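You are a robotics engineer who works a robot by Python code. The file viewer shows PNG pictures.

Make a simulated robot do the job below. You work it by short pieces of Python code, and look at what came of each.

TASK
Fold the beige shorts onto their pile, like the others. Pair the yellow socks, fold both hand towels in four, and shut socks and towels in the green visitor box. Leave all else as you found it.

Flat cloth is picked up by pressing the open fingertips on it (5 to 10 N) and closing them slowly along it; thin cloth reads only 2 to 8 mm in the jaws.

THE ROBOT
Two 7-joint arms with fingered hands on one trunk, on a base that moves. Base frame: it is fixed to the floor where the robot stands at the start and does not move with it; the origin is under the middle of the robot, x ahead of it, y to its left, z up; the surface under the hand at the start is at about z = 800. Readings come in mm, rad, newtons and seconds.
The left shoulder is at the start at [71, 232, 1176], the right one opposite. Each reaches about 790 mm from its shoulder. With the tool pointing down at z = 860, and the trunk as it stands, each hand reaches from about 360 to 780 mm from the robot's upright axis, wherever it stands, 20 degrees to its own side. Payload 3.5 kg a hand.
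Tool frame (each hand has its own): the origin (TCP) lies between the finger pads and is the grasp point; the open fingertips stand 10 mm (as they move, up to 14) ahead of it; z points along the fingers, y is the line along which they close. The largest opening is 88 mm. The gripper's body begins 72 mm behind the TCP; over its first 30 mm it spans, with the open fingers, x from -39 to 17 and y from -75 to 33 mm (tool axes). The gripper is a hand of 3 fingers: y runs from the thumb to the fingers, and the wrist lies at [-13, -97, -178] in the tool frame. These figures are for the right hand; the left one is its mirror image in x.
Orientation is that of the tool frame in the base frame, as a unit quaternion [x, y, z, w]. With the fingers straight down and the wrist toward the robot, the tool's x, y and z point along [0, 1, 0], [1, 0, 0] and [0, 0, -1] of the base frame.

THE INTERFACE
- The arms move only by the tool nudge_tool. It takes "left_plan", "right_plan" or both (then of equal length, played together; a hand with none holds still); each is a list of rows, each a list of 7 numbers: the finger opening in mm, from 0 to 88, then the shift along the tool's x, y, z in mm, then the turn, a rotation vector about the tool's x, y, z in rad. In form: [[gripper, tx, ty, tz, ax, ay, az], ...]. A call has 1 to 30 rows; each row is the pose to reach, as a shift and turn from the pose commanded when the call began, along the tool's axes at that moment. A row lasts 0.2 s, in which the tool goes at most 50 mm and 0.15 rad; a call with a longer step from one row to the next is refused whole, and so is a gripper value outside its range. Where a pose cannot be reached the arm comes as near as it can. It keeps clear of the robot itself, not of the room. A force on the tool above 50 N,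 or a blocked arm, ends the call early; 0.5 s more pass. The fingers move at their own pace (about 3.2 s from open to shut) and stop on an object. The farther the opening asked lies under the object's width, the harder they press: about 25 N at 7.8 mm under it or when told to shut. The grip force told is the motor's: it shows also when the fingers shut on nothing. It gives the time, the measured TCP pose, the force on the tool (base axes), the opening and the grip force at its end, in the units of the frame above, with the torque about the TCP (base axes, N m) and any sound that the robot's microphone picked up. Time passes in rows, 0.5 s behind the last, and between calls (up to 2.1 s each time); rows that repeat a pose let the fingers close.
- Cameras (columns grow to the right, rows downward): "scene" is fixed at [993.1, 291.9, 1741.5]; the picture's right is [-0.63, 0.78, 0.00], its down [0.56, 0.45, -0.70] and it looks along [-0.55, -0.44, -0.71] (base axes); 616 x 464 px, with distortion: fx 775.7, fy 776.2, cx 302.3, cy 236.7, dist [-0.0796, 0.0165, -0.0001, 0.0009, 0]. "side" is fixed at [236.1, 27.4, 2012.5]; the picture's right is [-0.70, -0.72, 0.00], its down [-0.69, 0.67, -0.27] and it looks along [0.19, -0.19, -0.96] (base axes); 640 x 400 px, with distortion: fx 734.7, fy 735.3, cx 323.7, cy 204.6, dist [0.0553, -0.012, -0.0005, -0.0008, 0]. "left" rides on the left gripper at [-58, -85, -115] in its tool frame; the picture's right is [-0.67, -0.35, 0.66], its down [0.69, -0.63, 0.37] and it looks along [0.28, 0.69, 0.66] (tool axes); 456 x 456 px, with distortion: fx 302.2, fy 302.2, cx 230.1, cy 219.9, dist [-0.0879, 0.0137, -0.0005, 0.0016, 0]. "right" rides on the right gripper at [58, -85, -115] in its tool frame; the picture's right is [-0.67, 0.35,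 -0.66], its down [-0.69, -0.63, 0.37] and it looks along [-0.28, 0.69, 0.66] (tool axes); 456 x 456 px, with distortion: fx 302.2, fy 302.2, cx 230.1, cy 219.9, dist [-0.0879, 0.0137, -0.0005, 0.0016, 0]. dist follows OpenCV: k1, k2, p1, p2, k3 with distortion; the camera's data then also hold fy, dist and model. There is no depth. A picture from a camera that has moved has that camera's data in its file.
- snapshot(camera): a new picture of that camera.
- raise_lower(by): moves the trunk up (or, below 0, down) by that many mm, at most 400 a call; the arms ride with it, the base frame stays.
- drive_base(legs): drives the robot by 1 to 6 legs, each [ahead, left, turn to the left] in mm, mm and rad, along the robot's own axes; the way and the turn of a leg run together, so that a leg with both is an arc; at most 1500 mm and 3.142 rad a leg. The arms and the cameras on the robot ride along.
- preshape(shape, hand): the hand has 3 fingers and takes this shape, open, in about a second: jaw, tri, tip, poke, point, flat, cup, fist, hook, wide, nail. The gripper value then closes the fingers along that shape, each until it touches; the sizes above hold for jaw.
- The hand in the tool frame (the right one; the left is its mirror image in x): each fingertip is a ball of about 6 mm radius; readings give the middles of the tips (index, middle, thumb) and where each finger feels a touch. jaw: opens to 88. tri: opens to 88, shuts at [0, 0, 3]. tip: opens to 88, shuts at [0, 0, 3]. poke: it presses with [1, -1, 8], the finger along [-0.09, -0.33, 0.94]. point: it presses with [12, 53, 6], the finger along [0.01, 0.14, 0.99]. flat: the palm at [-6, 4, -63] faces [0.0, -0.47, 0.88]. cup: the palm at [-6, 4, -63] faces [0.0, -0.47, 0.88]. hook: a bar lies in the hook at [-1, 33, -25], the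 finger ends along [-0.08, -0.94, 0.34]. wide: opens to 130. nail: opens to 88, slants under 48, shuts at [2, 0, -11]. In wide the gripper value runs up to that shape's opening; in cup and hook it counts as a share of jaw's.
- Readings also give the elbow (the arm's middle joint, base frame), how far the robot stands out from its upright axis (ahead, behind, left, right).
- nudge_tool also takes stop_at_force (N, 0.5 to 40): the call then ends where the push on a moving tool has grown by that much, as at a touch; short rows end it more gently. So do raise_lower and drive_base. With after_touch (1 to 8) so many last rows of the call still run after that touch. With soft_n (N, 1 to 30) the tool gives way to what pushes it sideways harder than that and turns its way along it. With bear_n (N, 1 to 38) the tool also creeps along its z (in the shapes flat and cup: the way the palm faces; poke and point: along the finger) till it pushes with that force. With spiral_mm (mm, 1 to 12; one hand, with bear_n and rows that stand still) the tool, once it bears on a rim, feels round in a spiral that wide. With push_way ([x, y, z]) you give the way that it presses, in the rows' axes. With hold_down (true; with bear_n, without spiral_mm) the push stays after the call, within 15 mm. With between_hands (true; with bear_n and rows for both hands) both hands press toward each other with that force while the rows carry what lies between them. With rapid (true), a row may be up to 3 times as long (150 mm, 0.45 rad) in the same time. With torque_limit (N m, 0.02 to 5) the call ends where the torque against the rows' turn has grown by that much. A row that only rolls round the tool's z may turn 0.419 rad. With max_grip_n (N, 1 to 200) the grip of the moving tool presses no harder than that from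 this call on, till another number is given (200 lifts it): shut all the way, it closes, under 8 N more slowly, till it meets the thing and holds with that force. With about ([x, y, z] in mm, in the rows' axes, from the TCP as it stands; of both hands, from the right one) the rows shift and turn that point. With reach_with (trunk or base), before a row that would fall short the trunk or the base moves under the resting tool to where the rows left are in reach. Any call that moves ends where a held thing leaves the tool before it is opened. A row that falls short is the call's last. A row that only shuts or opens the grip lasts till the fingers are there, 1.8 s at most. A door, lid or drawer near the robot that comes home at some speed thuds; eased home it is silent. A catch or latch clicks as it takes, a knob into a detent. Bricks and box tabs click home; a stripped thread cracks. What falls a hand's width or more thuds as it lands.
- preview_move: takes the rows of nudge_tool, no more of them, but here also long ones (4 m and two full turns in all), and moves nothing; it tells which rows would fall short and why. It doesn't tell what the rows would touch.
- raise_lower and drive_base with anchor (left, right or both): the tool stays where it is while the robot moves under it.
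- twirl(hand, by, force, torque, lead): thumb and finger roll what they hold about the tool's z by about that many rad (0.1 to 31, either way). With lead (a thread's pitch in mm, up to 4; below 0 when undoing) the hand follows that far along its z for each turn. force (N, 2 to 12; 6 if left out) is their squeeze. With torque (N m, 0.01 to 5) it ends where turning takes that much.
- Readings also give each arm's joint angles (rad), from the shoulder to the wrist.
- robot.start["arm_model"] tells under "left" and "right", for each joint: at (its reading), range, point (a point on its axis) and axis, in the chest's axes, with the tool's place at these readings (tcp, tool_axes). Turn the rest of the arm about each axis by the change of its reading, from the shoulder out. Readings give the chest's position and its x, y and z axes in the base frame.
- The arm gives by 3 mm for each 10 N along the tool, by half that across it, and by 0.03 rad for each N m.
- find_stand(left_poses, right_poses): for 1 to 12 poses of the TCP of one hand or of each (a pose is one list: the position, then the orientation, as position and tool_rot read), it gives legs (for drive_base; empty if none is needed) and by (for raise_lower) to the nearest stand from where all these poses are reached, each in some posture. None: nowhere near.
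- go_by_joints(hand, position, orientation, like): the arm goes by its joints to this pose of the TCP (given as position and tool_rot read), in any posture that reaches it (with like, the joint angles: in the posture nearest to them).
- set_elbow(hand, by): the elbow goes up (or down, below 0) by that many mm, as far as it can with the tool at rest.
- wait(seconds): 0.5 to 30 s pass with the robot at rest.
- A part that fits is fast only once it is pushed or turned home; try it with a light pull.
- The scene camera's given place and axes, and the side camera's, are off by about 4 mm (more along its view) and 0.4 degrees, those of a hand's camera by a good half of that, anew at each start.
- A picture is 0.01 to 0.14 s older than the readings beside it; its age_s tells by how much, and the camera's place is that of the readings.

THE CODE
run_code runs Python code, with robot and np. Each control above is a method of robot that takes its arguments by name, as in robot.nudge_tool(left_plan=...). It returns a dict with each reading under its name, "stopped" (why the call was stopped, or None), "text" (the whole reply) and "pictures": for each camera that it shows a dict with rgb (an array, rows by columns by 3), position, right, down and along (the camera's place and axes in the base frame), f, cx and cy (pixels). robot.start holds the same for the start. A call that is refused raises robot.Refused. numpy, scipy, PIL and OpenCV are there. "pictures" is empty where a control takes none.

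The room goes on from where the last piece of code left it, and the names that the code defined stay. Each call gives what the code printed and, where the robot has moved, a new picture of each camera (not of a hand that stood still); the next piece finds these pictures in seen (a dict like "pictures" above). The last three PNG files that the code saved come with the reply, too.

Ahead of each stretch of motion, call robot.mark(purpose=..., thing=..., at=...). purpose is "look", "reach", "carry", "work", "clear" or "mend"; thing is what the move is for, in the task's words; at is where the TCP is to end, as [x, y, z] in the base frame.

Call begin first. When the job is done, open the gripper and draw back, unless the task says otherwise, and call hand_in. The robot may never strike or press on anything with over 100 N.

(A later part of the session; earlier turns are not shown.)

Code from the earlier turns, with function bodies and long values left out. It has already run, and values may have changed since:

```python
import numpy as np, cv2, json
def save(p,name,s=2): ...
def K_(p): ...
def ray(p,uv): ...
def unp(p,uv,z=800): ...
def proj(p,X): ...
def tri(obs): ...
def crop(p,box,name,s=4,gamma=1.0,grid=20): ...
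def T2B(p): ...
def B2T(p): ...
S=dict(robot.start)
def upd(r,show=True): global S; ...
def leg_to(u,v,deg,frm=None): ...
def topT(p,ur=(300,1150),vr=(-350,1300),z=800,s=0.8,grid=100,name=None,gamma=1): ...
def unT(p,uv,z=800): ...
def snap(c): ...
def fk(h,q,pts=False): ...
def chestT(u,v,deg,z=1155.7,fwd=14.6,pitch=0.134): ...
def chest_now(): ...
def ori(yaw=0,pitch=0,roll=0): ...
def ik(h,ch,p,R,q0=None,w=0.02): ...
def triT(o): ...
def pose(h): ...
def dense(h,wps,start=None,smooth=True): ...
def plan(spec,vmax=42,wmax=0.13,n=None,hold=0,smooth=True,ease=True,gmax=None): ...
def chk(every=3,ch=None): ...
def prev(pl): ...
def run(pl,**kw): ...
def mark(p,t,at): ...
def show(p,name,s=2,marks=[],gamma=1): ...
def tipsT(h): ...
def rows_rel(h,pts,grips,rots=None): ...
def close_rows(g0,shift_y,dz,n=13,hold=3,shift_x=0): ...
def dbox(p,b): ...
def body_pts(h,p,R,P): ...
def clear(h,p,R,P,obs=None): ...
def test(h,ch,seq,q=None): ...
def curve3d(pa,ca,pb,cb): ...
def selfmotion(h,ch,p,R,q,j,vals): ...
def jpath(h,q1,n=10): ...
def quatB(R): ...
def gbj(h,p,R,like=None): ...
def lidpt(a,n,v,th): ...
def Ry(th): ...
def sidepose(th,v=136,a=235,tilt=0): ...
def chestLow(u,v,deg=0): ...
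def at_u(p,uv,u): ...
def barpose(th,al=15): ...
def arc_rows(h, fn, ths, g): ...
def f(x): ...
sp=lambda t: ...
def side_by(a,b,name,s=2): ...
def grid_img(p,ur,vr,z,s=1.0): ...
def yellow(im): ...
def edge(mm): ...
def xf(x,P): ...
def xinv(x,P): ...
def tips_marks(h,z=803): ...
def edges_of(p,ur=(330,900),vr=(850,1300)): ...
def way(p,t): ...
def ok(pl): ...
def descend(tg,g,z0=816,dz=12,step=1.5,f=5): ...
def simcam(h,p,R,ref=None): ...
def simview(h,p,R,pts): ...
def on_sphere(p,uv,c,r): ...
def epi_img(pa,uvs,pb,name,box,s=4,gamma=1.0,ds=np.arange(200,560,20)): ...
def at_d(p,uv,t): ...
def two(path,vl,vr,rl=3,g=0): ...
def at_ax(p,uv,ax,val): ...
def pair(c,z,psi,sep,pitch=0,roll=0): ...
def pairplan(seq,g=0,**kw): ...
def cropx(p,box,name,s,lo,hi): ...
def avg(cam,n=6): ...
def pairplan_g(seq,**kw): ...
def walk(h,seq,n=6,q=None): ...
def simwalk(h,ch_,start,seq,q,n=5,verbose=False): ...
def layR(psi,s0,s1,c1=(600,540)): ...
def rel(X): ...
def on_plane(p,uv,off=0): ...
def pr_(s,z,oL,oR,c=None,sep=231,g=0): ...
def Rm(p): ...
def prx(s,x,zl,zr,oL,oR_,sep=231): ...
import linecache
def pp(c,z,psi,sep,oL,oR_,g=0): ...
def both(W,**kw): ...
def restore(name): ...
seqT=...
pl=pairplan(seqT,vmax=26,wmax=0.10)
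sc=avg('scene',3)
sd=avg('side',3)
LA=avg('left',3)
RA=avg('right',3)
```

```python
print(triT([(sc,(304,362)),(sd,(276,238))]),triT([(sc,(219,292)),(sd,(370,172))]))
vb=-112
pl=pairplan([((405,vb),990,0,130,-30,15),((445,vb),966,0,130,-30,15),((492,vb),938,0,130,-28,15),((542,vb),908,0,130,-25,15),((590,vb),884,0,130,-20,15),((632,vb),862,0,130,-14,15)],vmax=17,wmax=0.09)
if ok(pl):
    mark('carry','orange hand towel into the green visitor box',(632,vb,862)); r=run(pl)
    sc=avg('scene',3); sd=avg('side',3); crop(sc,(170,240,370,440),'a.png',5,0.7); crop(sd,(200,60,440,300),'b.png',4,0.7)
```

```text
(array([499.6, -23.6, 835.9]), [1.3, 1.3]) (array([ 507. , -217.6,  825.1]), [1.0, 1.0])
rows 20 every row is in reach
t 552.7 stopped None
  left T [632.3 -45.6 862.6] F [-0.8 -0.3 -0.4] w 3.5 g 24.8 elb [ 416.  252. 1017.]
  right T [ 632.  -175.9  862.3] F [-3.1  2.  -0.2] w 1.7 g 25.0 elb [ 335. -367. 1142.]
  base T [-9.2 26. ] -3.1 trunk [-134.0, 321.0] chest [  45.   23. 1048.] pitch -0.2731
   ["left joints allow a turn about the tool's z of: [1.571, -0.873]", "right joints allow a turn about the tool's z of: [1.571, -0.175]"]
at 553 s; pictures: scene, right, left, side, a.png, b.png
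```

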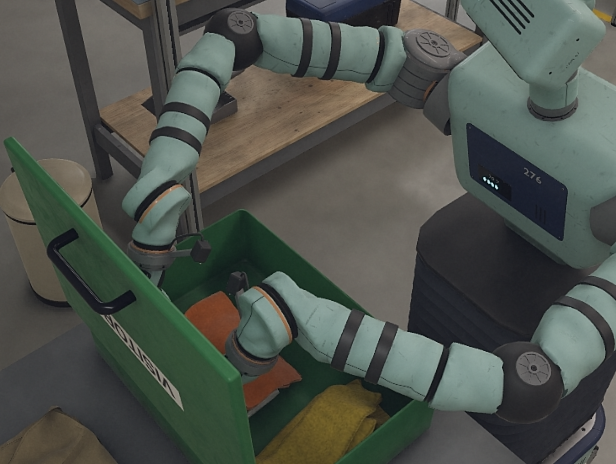

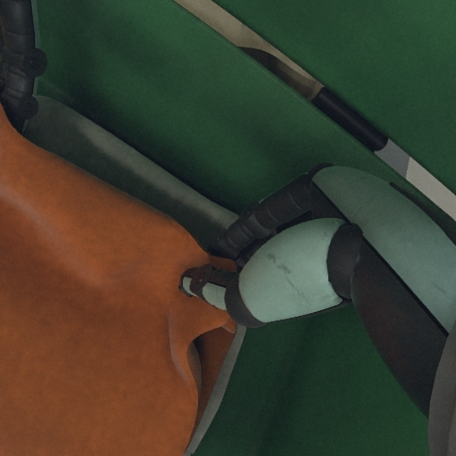

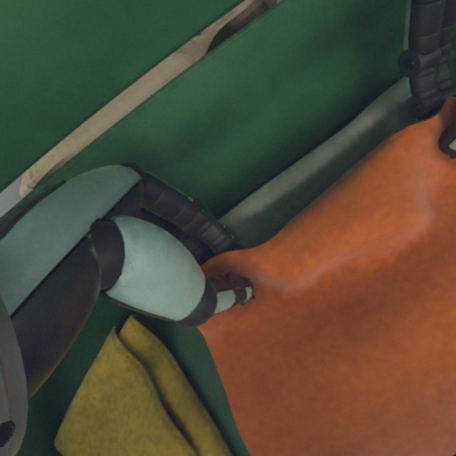

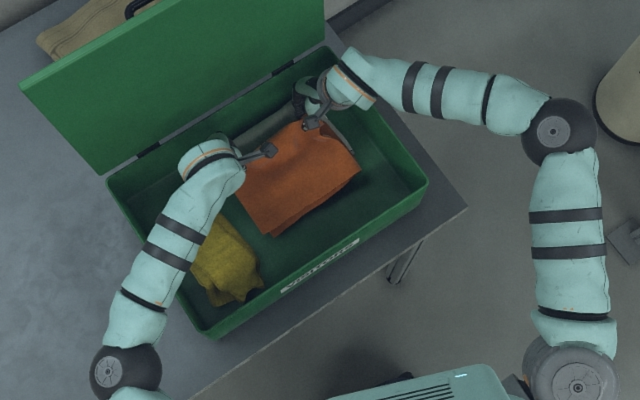

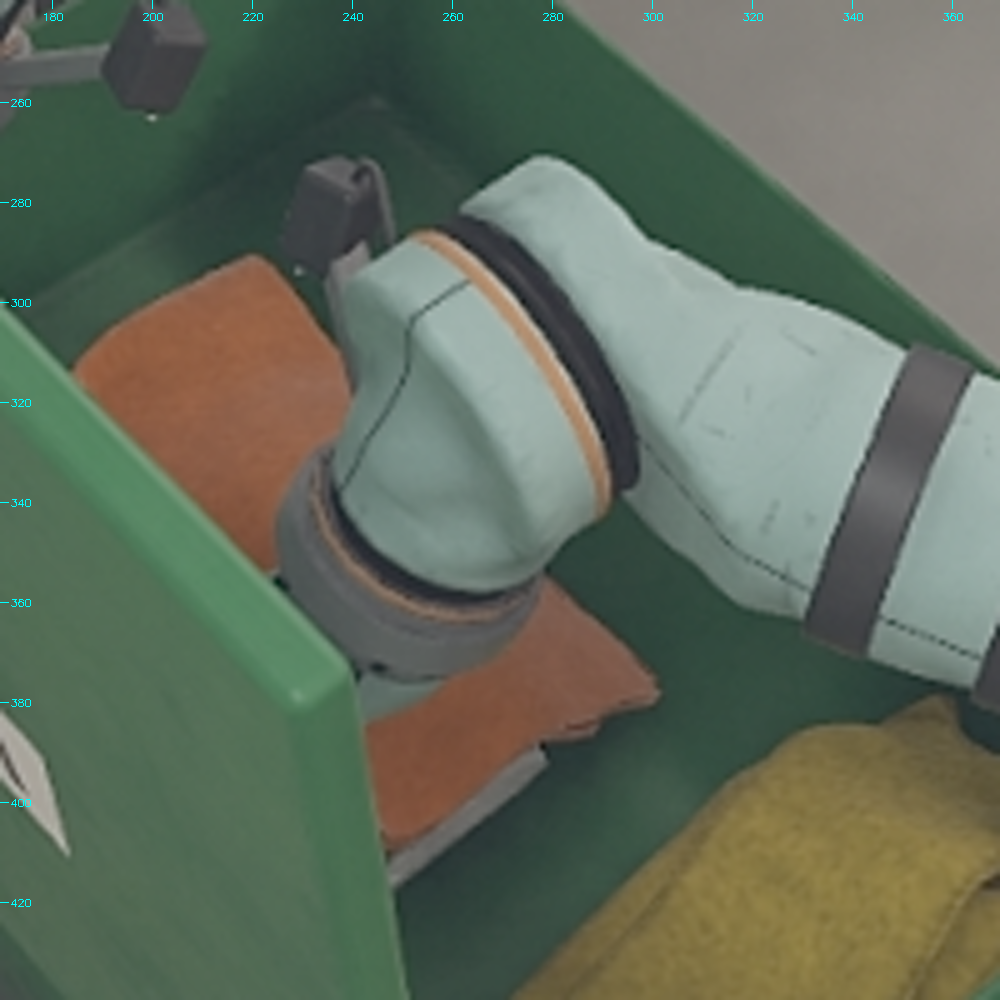

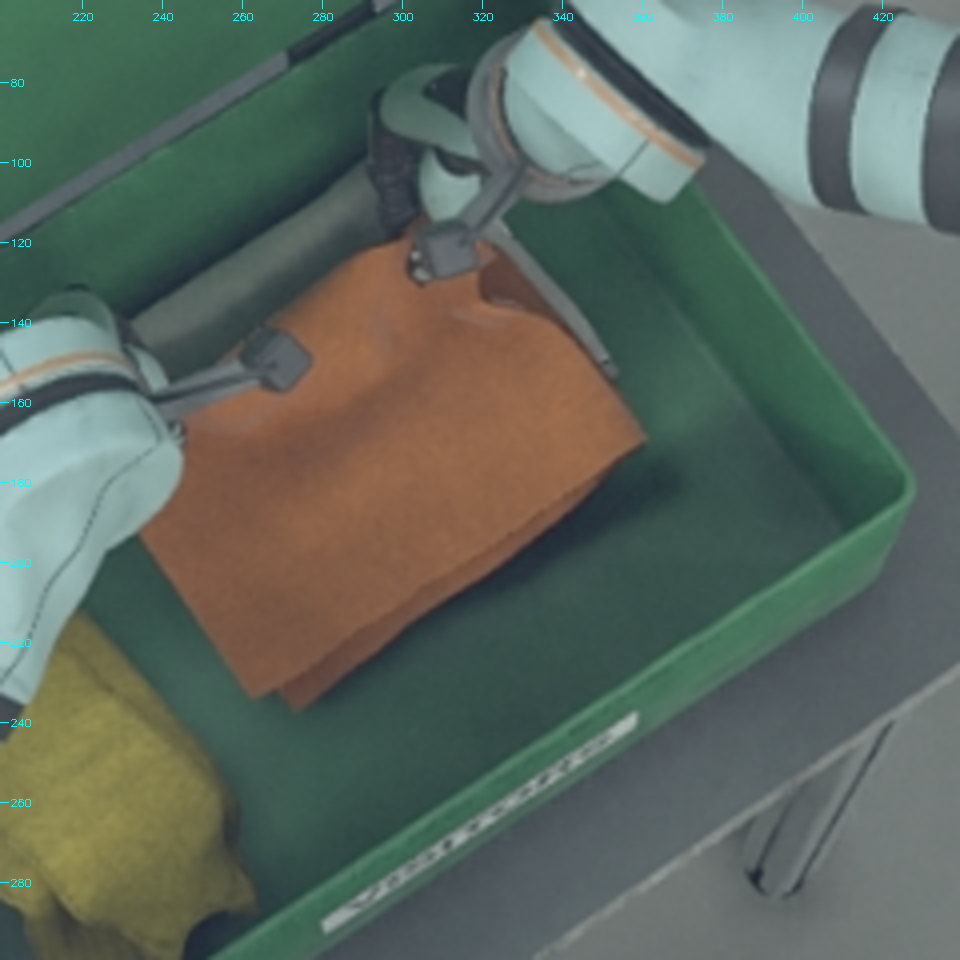

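```python
pL,oL=sidepose(93,202); print(pL,oL.round(2))
a,b=pair((630,vb),864,0,130,-12,15); a2,b2=pair((625,vb),900,0,134,-8,15)
wl=[(a[0],a[1],32),(a2[0],a2[1],40),((600,-15,980),ori(0,-4,-22),44),((608,130,1075),ori(0,-2,-52),44),((660,205,1132),ori(0,-2,-78),44),(pL,oL,44)]
wr=[(b[0],b[1],32),(b2[0],b2[1],40),((590,-175,980),ori(0,-4,12),44),((510,-150,1085),ori(0,-2,6),44),((455,-110,1160),ori(-2,-2,2),44),((440,-85,1190),ori(-3,-3,0),44)]
pl=plan({'left':wl,'right':wr},vmax=38,wmax=0.125,gmax=7)
g_=ok(pl); ch_=chest_now()
for h in ('left','right'):
    q=np.array(S[h+'_joint angles'])
    for i,(p_,r_) in enumerate(zip(*plan.traj[h])):
        q,e,er,P=ik(h,ch_,p_,r_.as_matrix(),q)
        if i%2==0 or i>len(plan.traj[h][0])-4: print(h,i,p_.round(),round(e,1),q.round(2),P[3].round(),clear(h,p_,r_.as_matrix(),P))
```

```text
[ 726.79072693  202.         1155.06392493] [[-0.05  1.   -0.  ]
 [ 0.   -0.   -1.  ]
 [-1.   -0.05 -0.  ]]
rows 21 every row is in reach
left 0 [632. -46. 863.] 0.0 [ 1.65  0.46 -1.03  1.18  1.56 -1.58  1.67] [ 418.  248. 1015.] {'box': (-22, 'hand3'), 'lid': (18, 'hand2')}
left 2 [632. -47. 863.] 0.0 [ 1.65  0.46 -1.04  1.19  1.54 -1.58  1.68] [ 418.  249. 1015.] {'box': (-21, 'hand3'), 'lid': (18, 'hand2')}
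left 4 [631. -47. 863.] 0.0 [ 1.65  0.47 -1.04  1.21  1.53 -1.57  1.69] [ 418.  251. 1015.] {'box': (-20, 'hand3'), 'lid': (20, 'hand2')}
left 6 [625. -45. 900.] 0.0 [ 1.69  0.52 -1.04  1.33  1.52 -1.62  1.78] [ 420.  263. 1032.] {'box': (-14, 'hand1'), 'lid': (28, 'hand2')}
left 8 [602. -22. 967.] 0.0 [ 1.72  0.69 -0.97  1.57  1.59 -1.67  1.91] [ 416.  308. 1057.] {'box': (23, 'hand0'), 'lid': (54, 'hand2')}
left 10 [ 601.   24. 1016.] 0.0 [ 1.63  0.87 -0.81  1.71  1.64 -1.55  1.86] [ 398.  368. 1055.] {'lid': (56, 'hand2')}
left 12 [ 605.   94. 1054.] 0.0 [ 1.45  1.06 -0.6   1.77  1.74 -1.38  1.71] [ 364.  431. 1040.] {'lid': (53, 'hand2')}
left 14 [ 612.  149. 1088.] 0.0 [ 1.28  1.15 -0.39  1.72  1.88 -1.23  1.55] [ 335.  464. 1023.] {'lid': (55, 'hand1')}
left 16 [ 640.  196. 1118.] 0.0 [ 1.2   1.11 -0.22  1.55  2.04 -1.16  1.36] [ 330.  466. 1003.] {'lid': (62, 'hand1')}
left 18 [ 687.  205. 1144.] 0.0 [ 1.27  0.97 -0.17  1.29  2.1  -1.12  1.24] [357. 431. 994.] {'lid': (42, 'hand0')}
left 19 [ 717.  203. 1152.] 0.0 [ 1.35  0.89 -0.16  1.12  2.13 -1.12  1.16] [ 375.  406. 1000.] {'lid': (38, 'hand0')}
left 20 [ 727.  202. 1155.] 0.0 [ 1.38  0.86 -0.16  1.05  2.14 -1.12  1.13] [ 381.  397. 1004.] {'lid': (37, 'hand0')}
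right 0 [ 632. -176.  862.] 0.0 [ 2.01  1.02 -1.89  1.4  -1.49  0.88 -2.6 ] [ 340. -366. 1139.] {'box': (-22, 'hand3'), 'lid': (18, 'hand2')}
right 2 [ 632. -176.  863.] 0.0 [ 2.01  1.03 -1.89  1.41 -1.5   0.86 -2.58] [ 338. -368. 1139.] {'box': (-22, 'hand3'), 'lid': (19, 'hand2')}
right 4 [ 631. -177.  863.] 0.0 [ 2.02  1.04 -1.9   1.44 -1.52  0.84 -2.56] [ 336. -371. 1141.] {'box': (-20, 'hand3'), 'lid': (20, 'hand2')}
right 6 [ 625. -179.  900.] 0.0 [ 2.1   1.12 -1.91  1.54 -1.59  0.83 -2.48] [ 319. -384. 1162.] {'box': (-14, 'hand1'), 'lid': (28, 'hand2')}
right 8 [ 597. -176.  967.] 0.0 [ 2.28  1.21 -1.93  1.7  -1.67  0.94 -2.42] [ 288. -395. 1200.] {'box': (22, 'hand0'), 'lid': (58, 'hand2')}
right 10 [ 565. -170. 1018.] 0.0 [ 2.43  1.27 -1.93  1.8  -1.71  1.07 -2.41] [ 262. -400. 1226.] {}
right 12 [ 530. -158. 1060.] 0.0 [ 2.57  1.3  -1.93  1.89 -1.73  1.21 -2.41] [ 240. -400. 1247.] {}
right 14 [ 498. -144. 1101.] 0.0 [ 2.7   1.29 -1.91  1.92 -1.72  1.36 -2.42] [ 223. -392. 1267.] {}
right 16 [ 467. -122. 1141.] 0.0 [ 2.82  1.24 -1.89  1.9  -1.69  1.51 -2.44] [ 210. -375. 1290.] {}
right 18 [ 447.  -98. 1175.] 0.0 [ 2.91  1.15 -1.87  1.82 -1.65  1.63 -2.49] [ 203. -349. 1312.] {}
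right 19 [ 441.  -88. 1186.] 0.0 [ 2.93  1.11 -1.87  1.78 -1.63  1.67 -2.51] [ 202. -337. 1319.] {}
right 20 [ 440.  -85. 1190.] 0.0 [ 2.94  1.09 -1.87  1.76 -1.63  1.69 -2.51] [ 202. -333. 1321.] {}
at 553 s; pictures: scene, side
```

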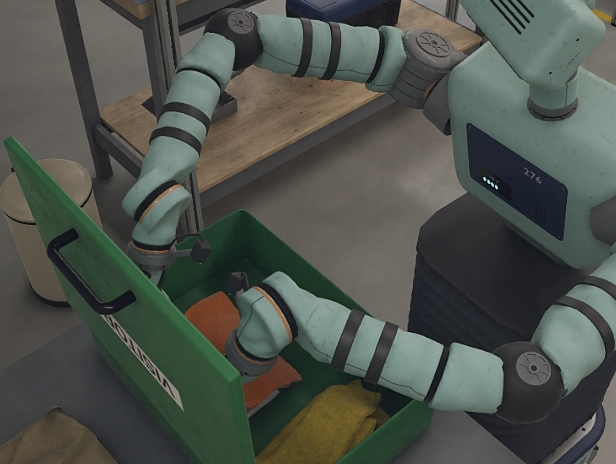

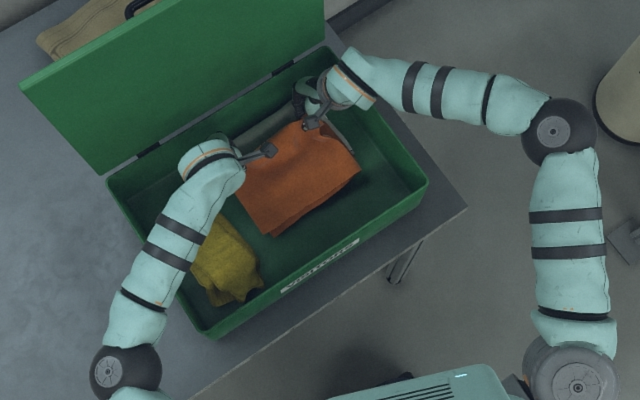

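```python
mark('clear','orange hand towel',pL); r=run(pl)
sc=avg('scene',8); sd=avg('side',8); crop(sc,(170,260,370,460),'a.png',5,0.7); crop(sd,(180,60,420,300),'b.png',4,0.7)
RA=avg('right',4); show(RA,'c.png',2,gamma=0.6)
```

```text
t 558.0 stopped None
  left T [ 724.8  201.2 1155.6] F [-0.7  1.  -2. ] w 42.8 g 0.1 elb [ 376.  401. 1006.]
  right T [ 438.8  -85.8 1189.5] F [0.9 0.7 0.4] w 42.8 g 0.2 elb [ 230. -345. 1297.]
  base T [-9.2 26. ] -3.1 trunk [-134.0, 321.0] chest [  44.   24. 1048.] pitch -0.2727
   ["left joints allow a turn about the tool's z of: [1.047, -0.873]", "right joints allow a turn about the tool's z of: [1.396, -0.524]"]
at 558 s; pictures: scene, right, left, side, a.png, b.png, c.png
```

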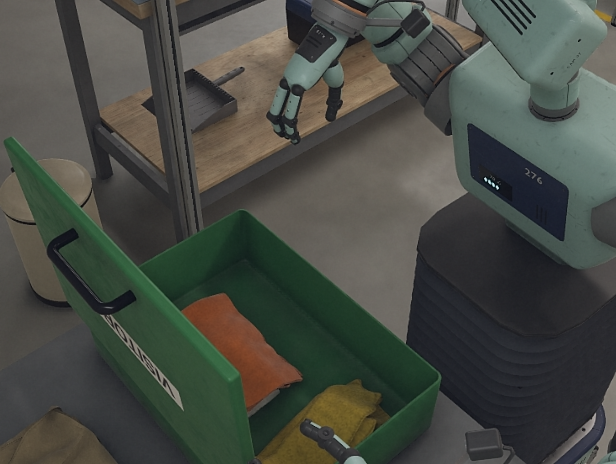

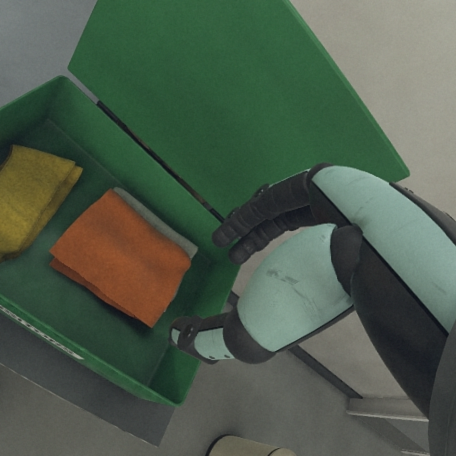

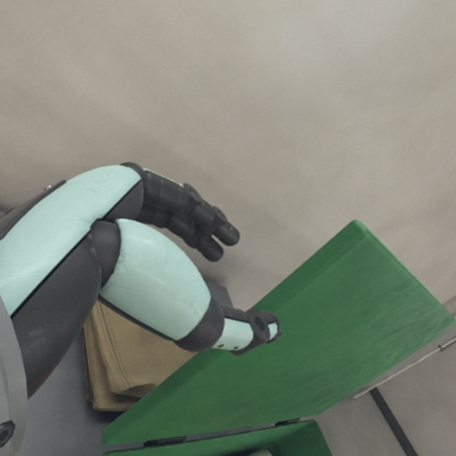

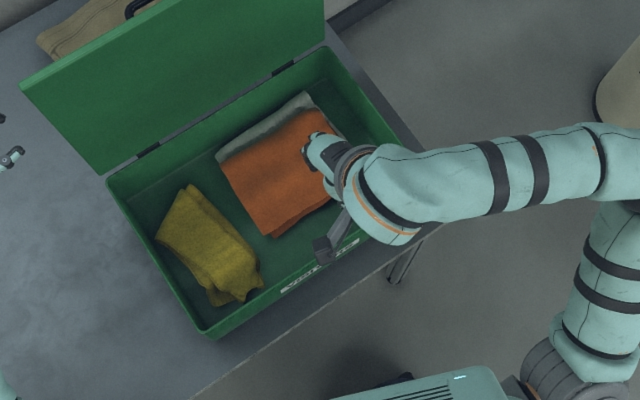

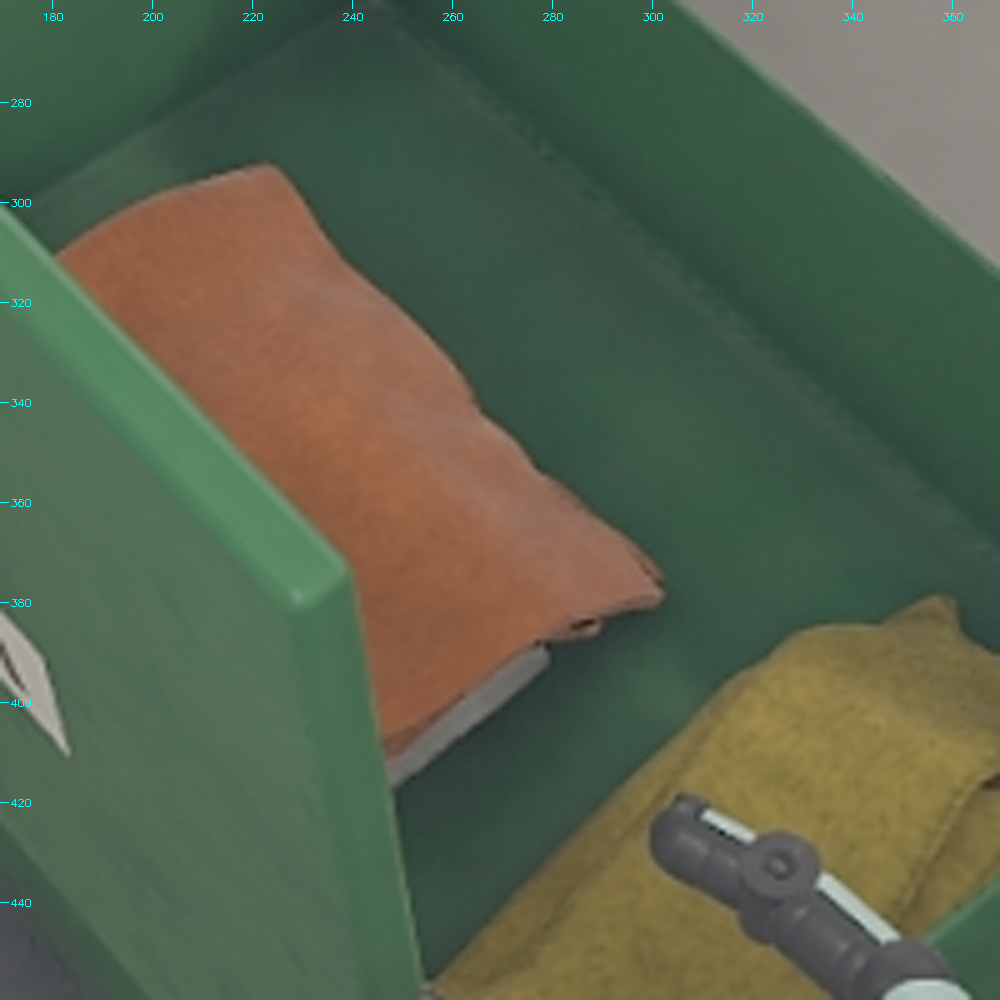

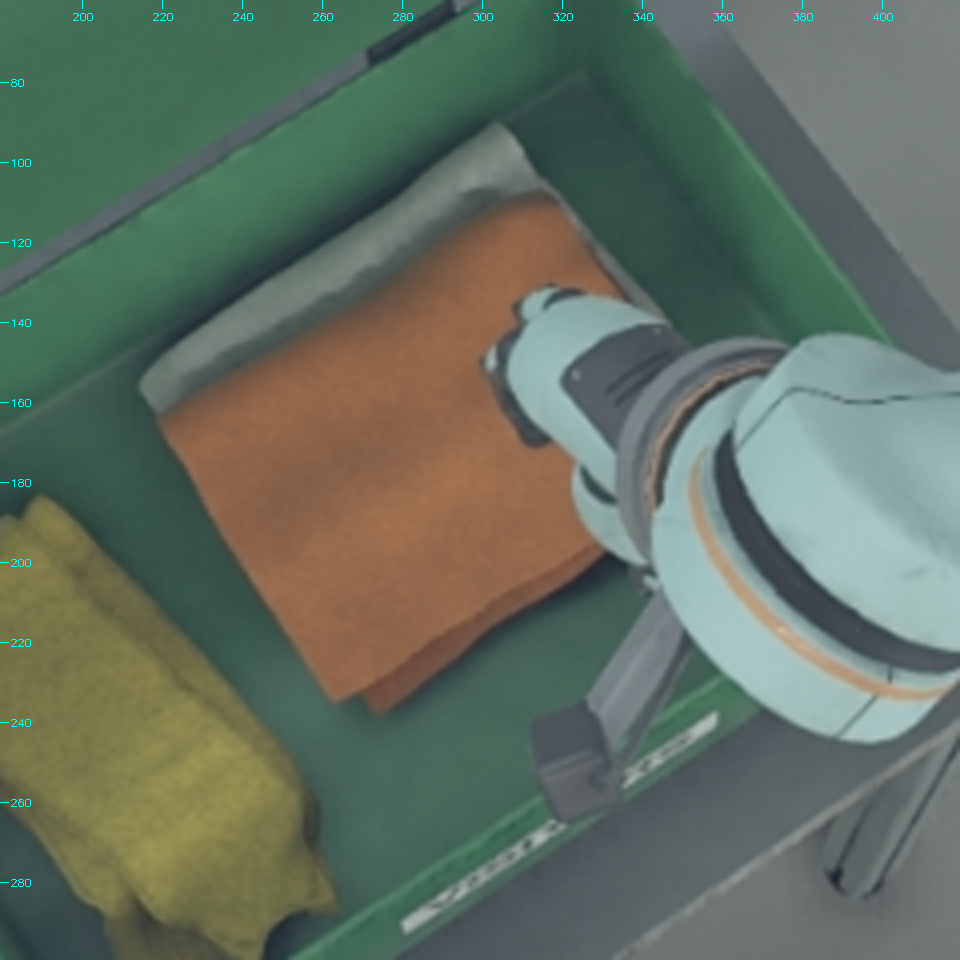

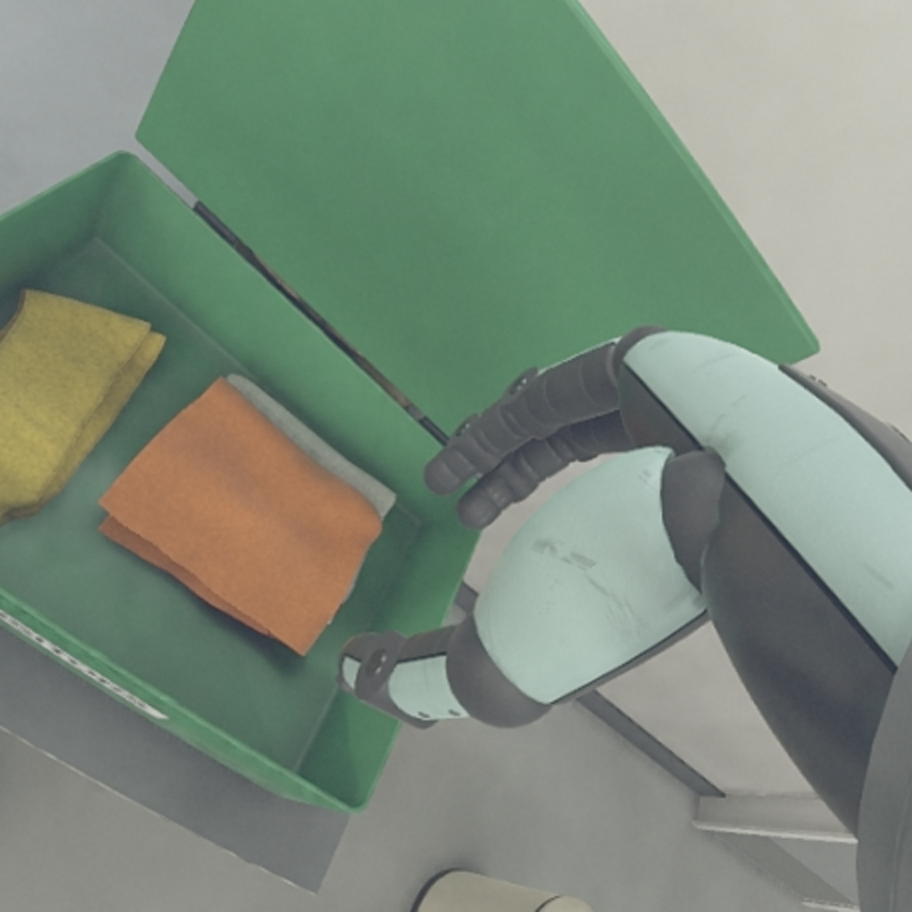

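```python
LA=avg('left',3)
edge=[lidpt(a,n,154,93.3) for a in (0,100,200,235,291) for n in (0,12)]
show(LA,'l.png',2,edge,gamma=0.8)
show(sd,'s.png',2,edge+list(tipsT('left')),gamma=0.8)
print(tipsT('left').round(), lidpt(235,6,154,93.3))
```

```text
[[ 753.  197. 1159.]
 [ 752.  198. 1145.]
 [ 696.  198. 1157.]] [ 728.01759724  154.         1154.96494274]
at 558 s; pictures: l.png, s.png
```

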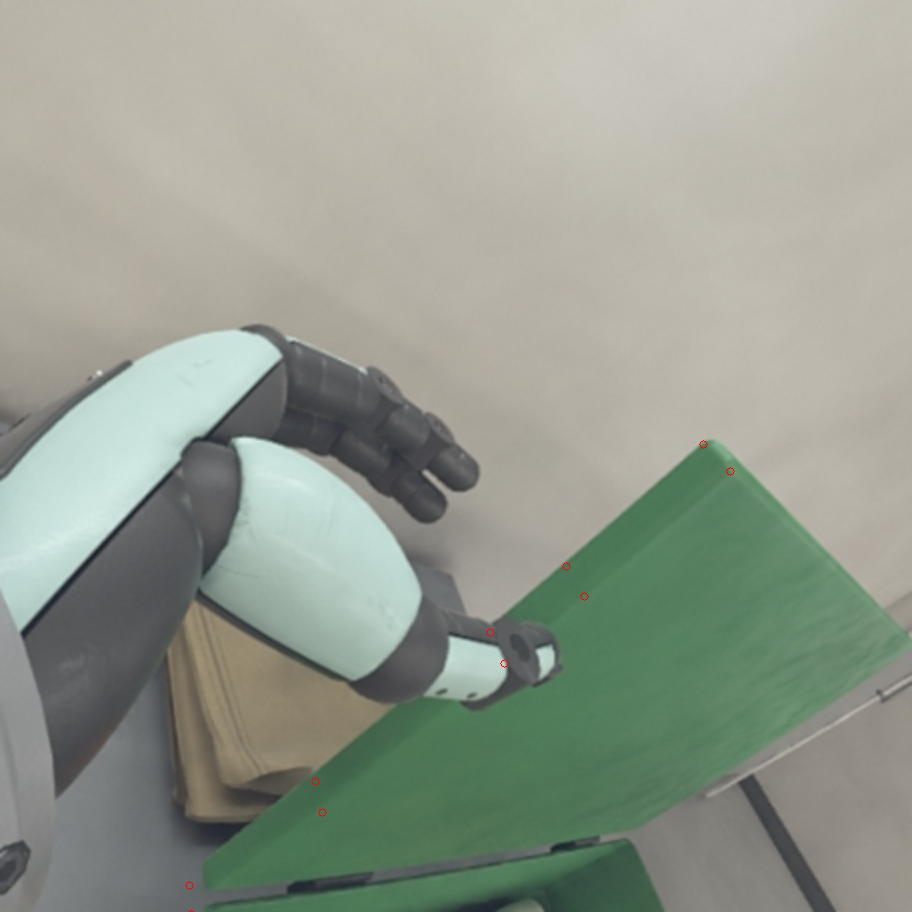

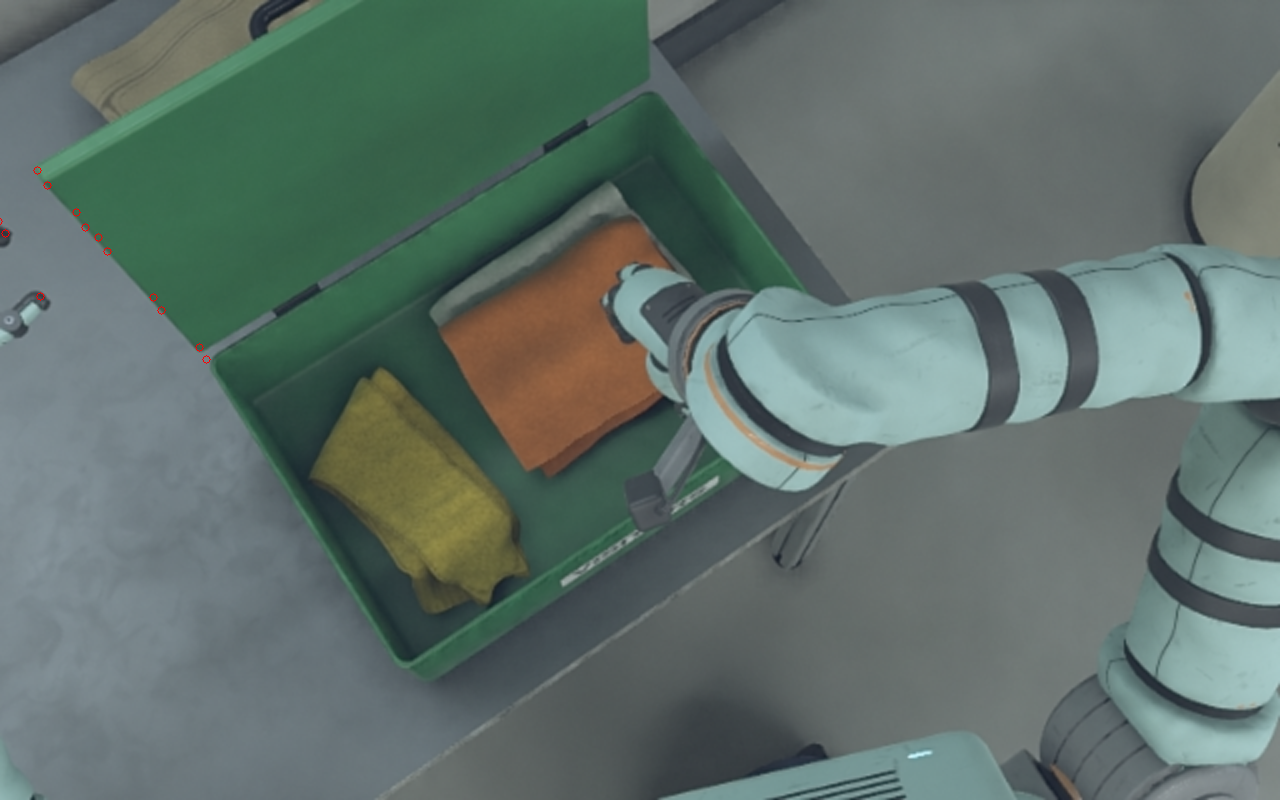

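```python
pL,oL=sp(93)
pl=plan({'left':[(sidepose(93,172)[0],oL,44),(pL,oL,38),(pL,oL,0)]},vmax=22,gmax=6,hold=1,smooth=False)
if ok(pl):
    mark('reach','lid of the green visitor box',pL); r=run(pl); print(S['left_fingertips'])
    ths=[93,92,89.5,85.5,80,74,68,62,56,50,45,41,38,36.5]
    rows=arc_rows('left',sp,ths,0)
    if 10<S['left_width']<16 and ok({'left_plan':rows}):
        mark('work','lid of the green visitor box',sp(36.5)[0]); r=run({'left_plan':rows})
        sc=avg('scene',3); sd=avg('side',3); RA=avg('right',3)
        bar=[lidpt(263,46,v,36.5) for v in range(-111,0,11)]
        show(sc,'a.png',2,bar,0.8); show(sd,'b.png',2,bar,0.8); show(RA,'c.png',2,bar,0.7)
```

```text
rows 13 every row is in reach
t 561.7 stopped None
  left T [ 726.8  137.6 1155.5] F [-0.9 -0.5 -2.6] w 12.4 g 25.2 elb [ 387.  378. 1001.]
  right T [ 438.6  -85.8 1189.8] F [-0.6  0.3 -2.2] w 42.8 g 0.1 elb [ 229. -345. 1297.]
  base T [-9.2 26. ] -3.1 trunk [-134.0, 321.0] chest [  45.   24. 1048.] pitch -0.2729
   ['left_mean force: [-0.92, -0.3, -2.5]', 'left_touch: [[-7.6, 7.9, 2.5], [9.0, 8.4, 2.6], [0.2, -6.0, 0.6]]', 'right_mean force: [0.53, 0.74, -0.13]', "left joints allow a turn about the tool's z of: [1.222, -1.047]"]
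[[-8.1, 11.1, 2.6], [9.4, 12.7, 1.4], [0.6, -9.1, 1.3]]
rows 13 every row is in reach
t 564.7 stopped None
  left T [ 523.5  138.6 1064.5] F [ 0.9  3.  -1.4] w 12.0 g 24.6 elb [257. 348. 793.]
  right T [ 439.2  -85.1 1189.5] F [ 0.1  0.1 -1.7] w 42.8 g 0.0 elb [ 230. -345. 1297.]
  base T [-9.2 26. ] -3.1 trunk [-134.0, 321.0] chest [  45.   25. 1048.] pitch -0.2728
   ['left_touch: [[-6.4, 7.1, 2.9], [8.2, 6.9, 2.6], [-2.0, -7.1, 0.9]]', "left joints allow a turn about the tool's z of: [1.047, -2.618]"]
at 565 s; pictures: scene, left, side, a.png, b.png, c.png
```

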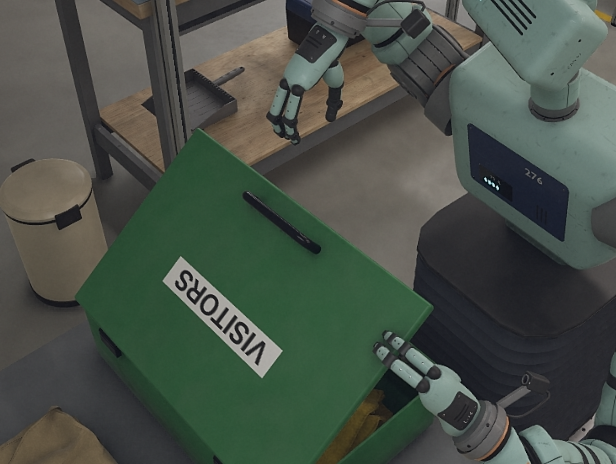

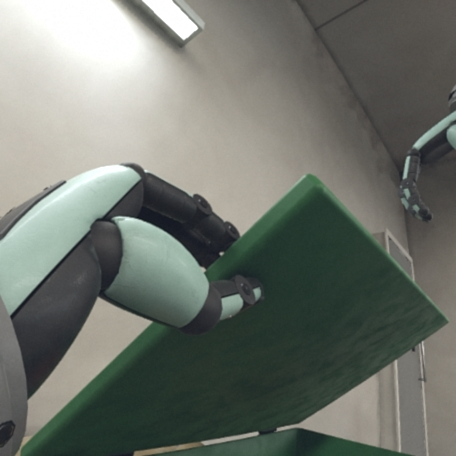

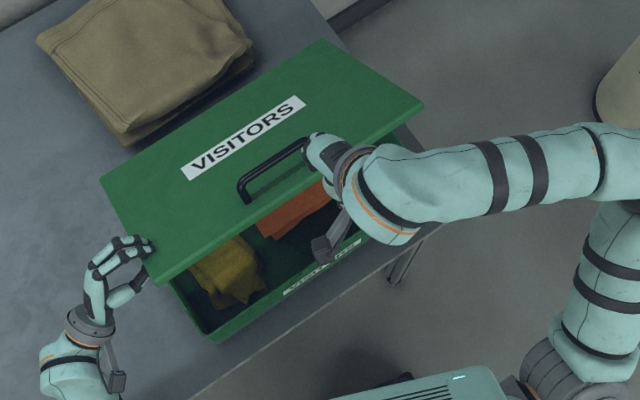

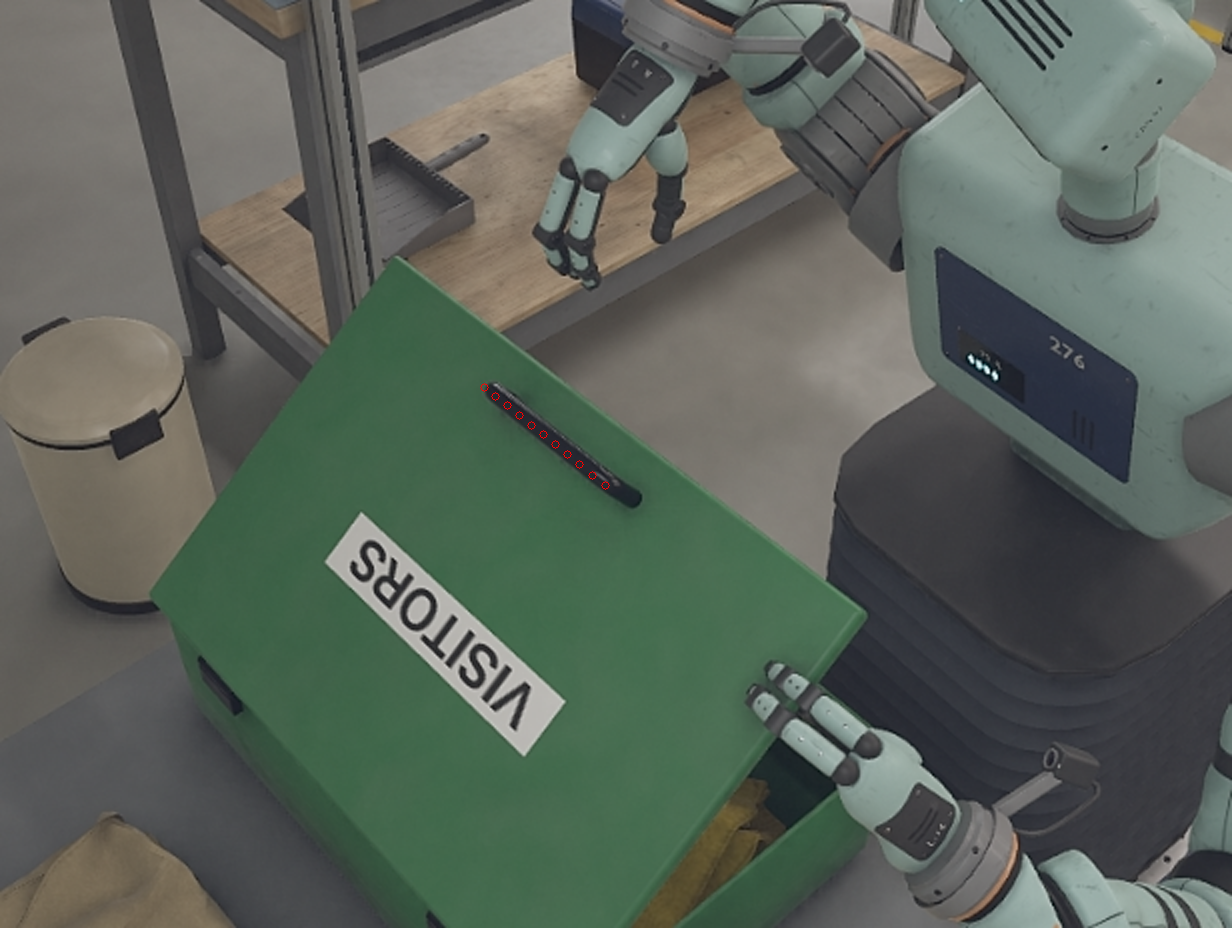

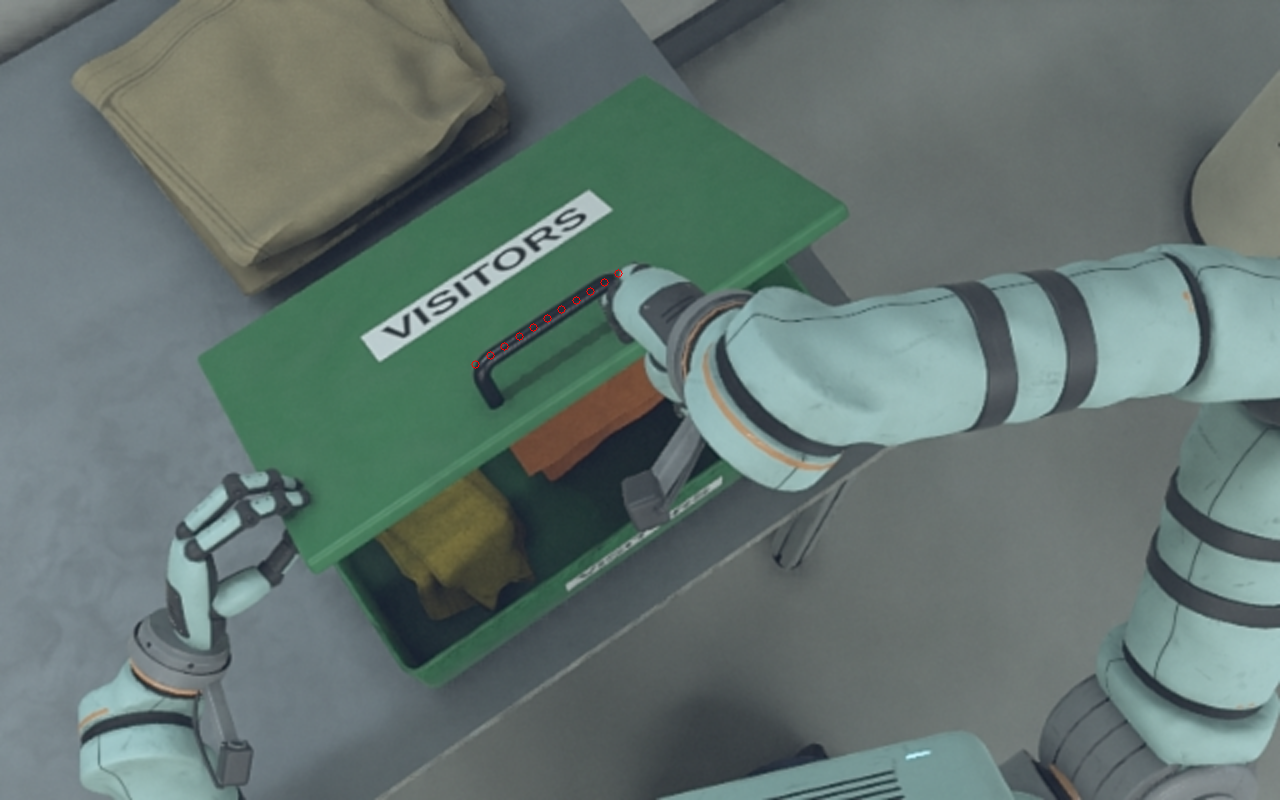

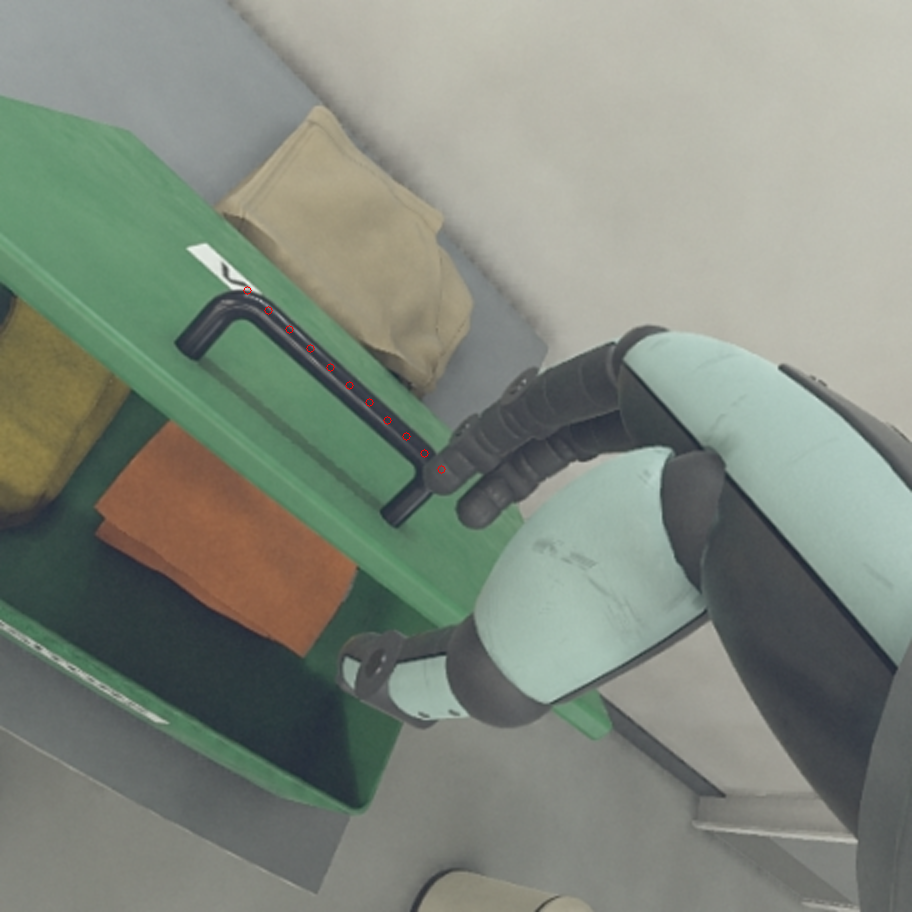

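```python
print(triT([(RA,(170,193)),(sd,(276.5,160.5))]))
curve3d(RA,[(140,165),(165,187),(190,211)],sd,[(244,180),(270,164),(300,143)])
curve3d(RA,[(140,165),(165,187),(190,211)],sc,[(248,195),(275,217),(305,240)])
print(lidpt(263,46,-56,36.5),barpose(35.7)[0])
```

```text
(array([ 520. ,  -55.6, 1115. ]), [2.3, 2.3])
(140, 165) [ 522.  -21. 1113.] 0.0 [252. 175.]
(165, 187) [ 521.  -47. 1116.] 0.0 [269. 165.]
(190, 211) [ 523.  -77. 1111.] 0.0 [288. 152.]
(140, 165) [ 521.  -21. 1115.] 0.0 [293. 231.]
(165, 187) [ 521.  -47. 1115.] 0.0 [278. 219.]
(190, 211) [ 521.  -76. 1114.] 0.1 [262. 207.]
[ 524.44749385  -56.         1114.1158085 ] [ 520.01430452  -66.         1109.09093024]
at 565 s; pictures: none, as the robot has not moved
```

```python
HU=706.0
pR,oR=barpose(36.2); print(pR)
pre=pR-oR[:,2]*48
pl=plan({'right':[(pre+np.array([-18,-3,12]),ori(-1,-17,0),44),(pR-oR[:,2]*22,oR,44),(pR,oR,36),(pR,oR,0)]},vmax=22,wmax=0.1,gmax=6,hold=1)
if ok(pl):
    mark('reach','handle of the green visitor box',pR); r=run(pl); print(S['right_fingertips'])
    RA=avg('right',2); crop(RA,(120,160,340,380),'c.png',4,0.7)
```

```text
[ 519.16548161  -66.         1110.72858401]
rows 16 every row is in reach
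t 569.8 stopped None
  left T [ 524.2  138.4 1066.3] F [4.8 2.9 2.8] w 12.7 g 25.2 elb [259. 348. 794.]
  right T [ 517.3  -65.2 1108. ] F [-6.   1.7 -0.6] w 7.8 g 25.1 elb [ 306. -296. 1257.]
  base T [-9.2 26. ] -3.1 trunk [-134.0, 321.0] chest [  45.   25. 1048.] pitch -0.2729
   ['left_mean force: [1.76, 2.94, -0.22]', 'left_touch: [[-2.8, 9.3, 3.0], [8.7, 9.5, 2.4], [-0.7, -4.8, 1.4]]', 'right_mean force: [-1.35, 1.57, 0.57]', 'right_touch: [[2.4, 8.4, -5.4], [-9.2, 6.7, -5.1], [1.3, 1.5, -5.8]]', "right joints allow a turn about the tool's z of: [1.396, -0.175]"]
[[2.4, 5.6, 1.0], [-10.0, 5.2, 1.8], [0.8, -0.6, -1.1]]
at 570 s; pictures: scene, right, side, c.png
```

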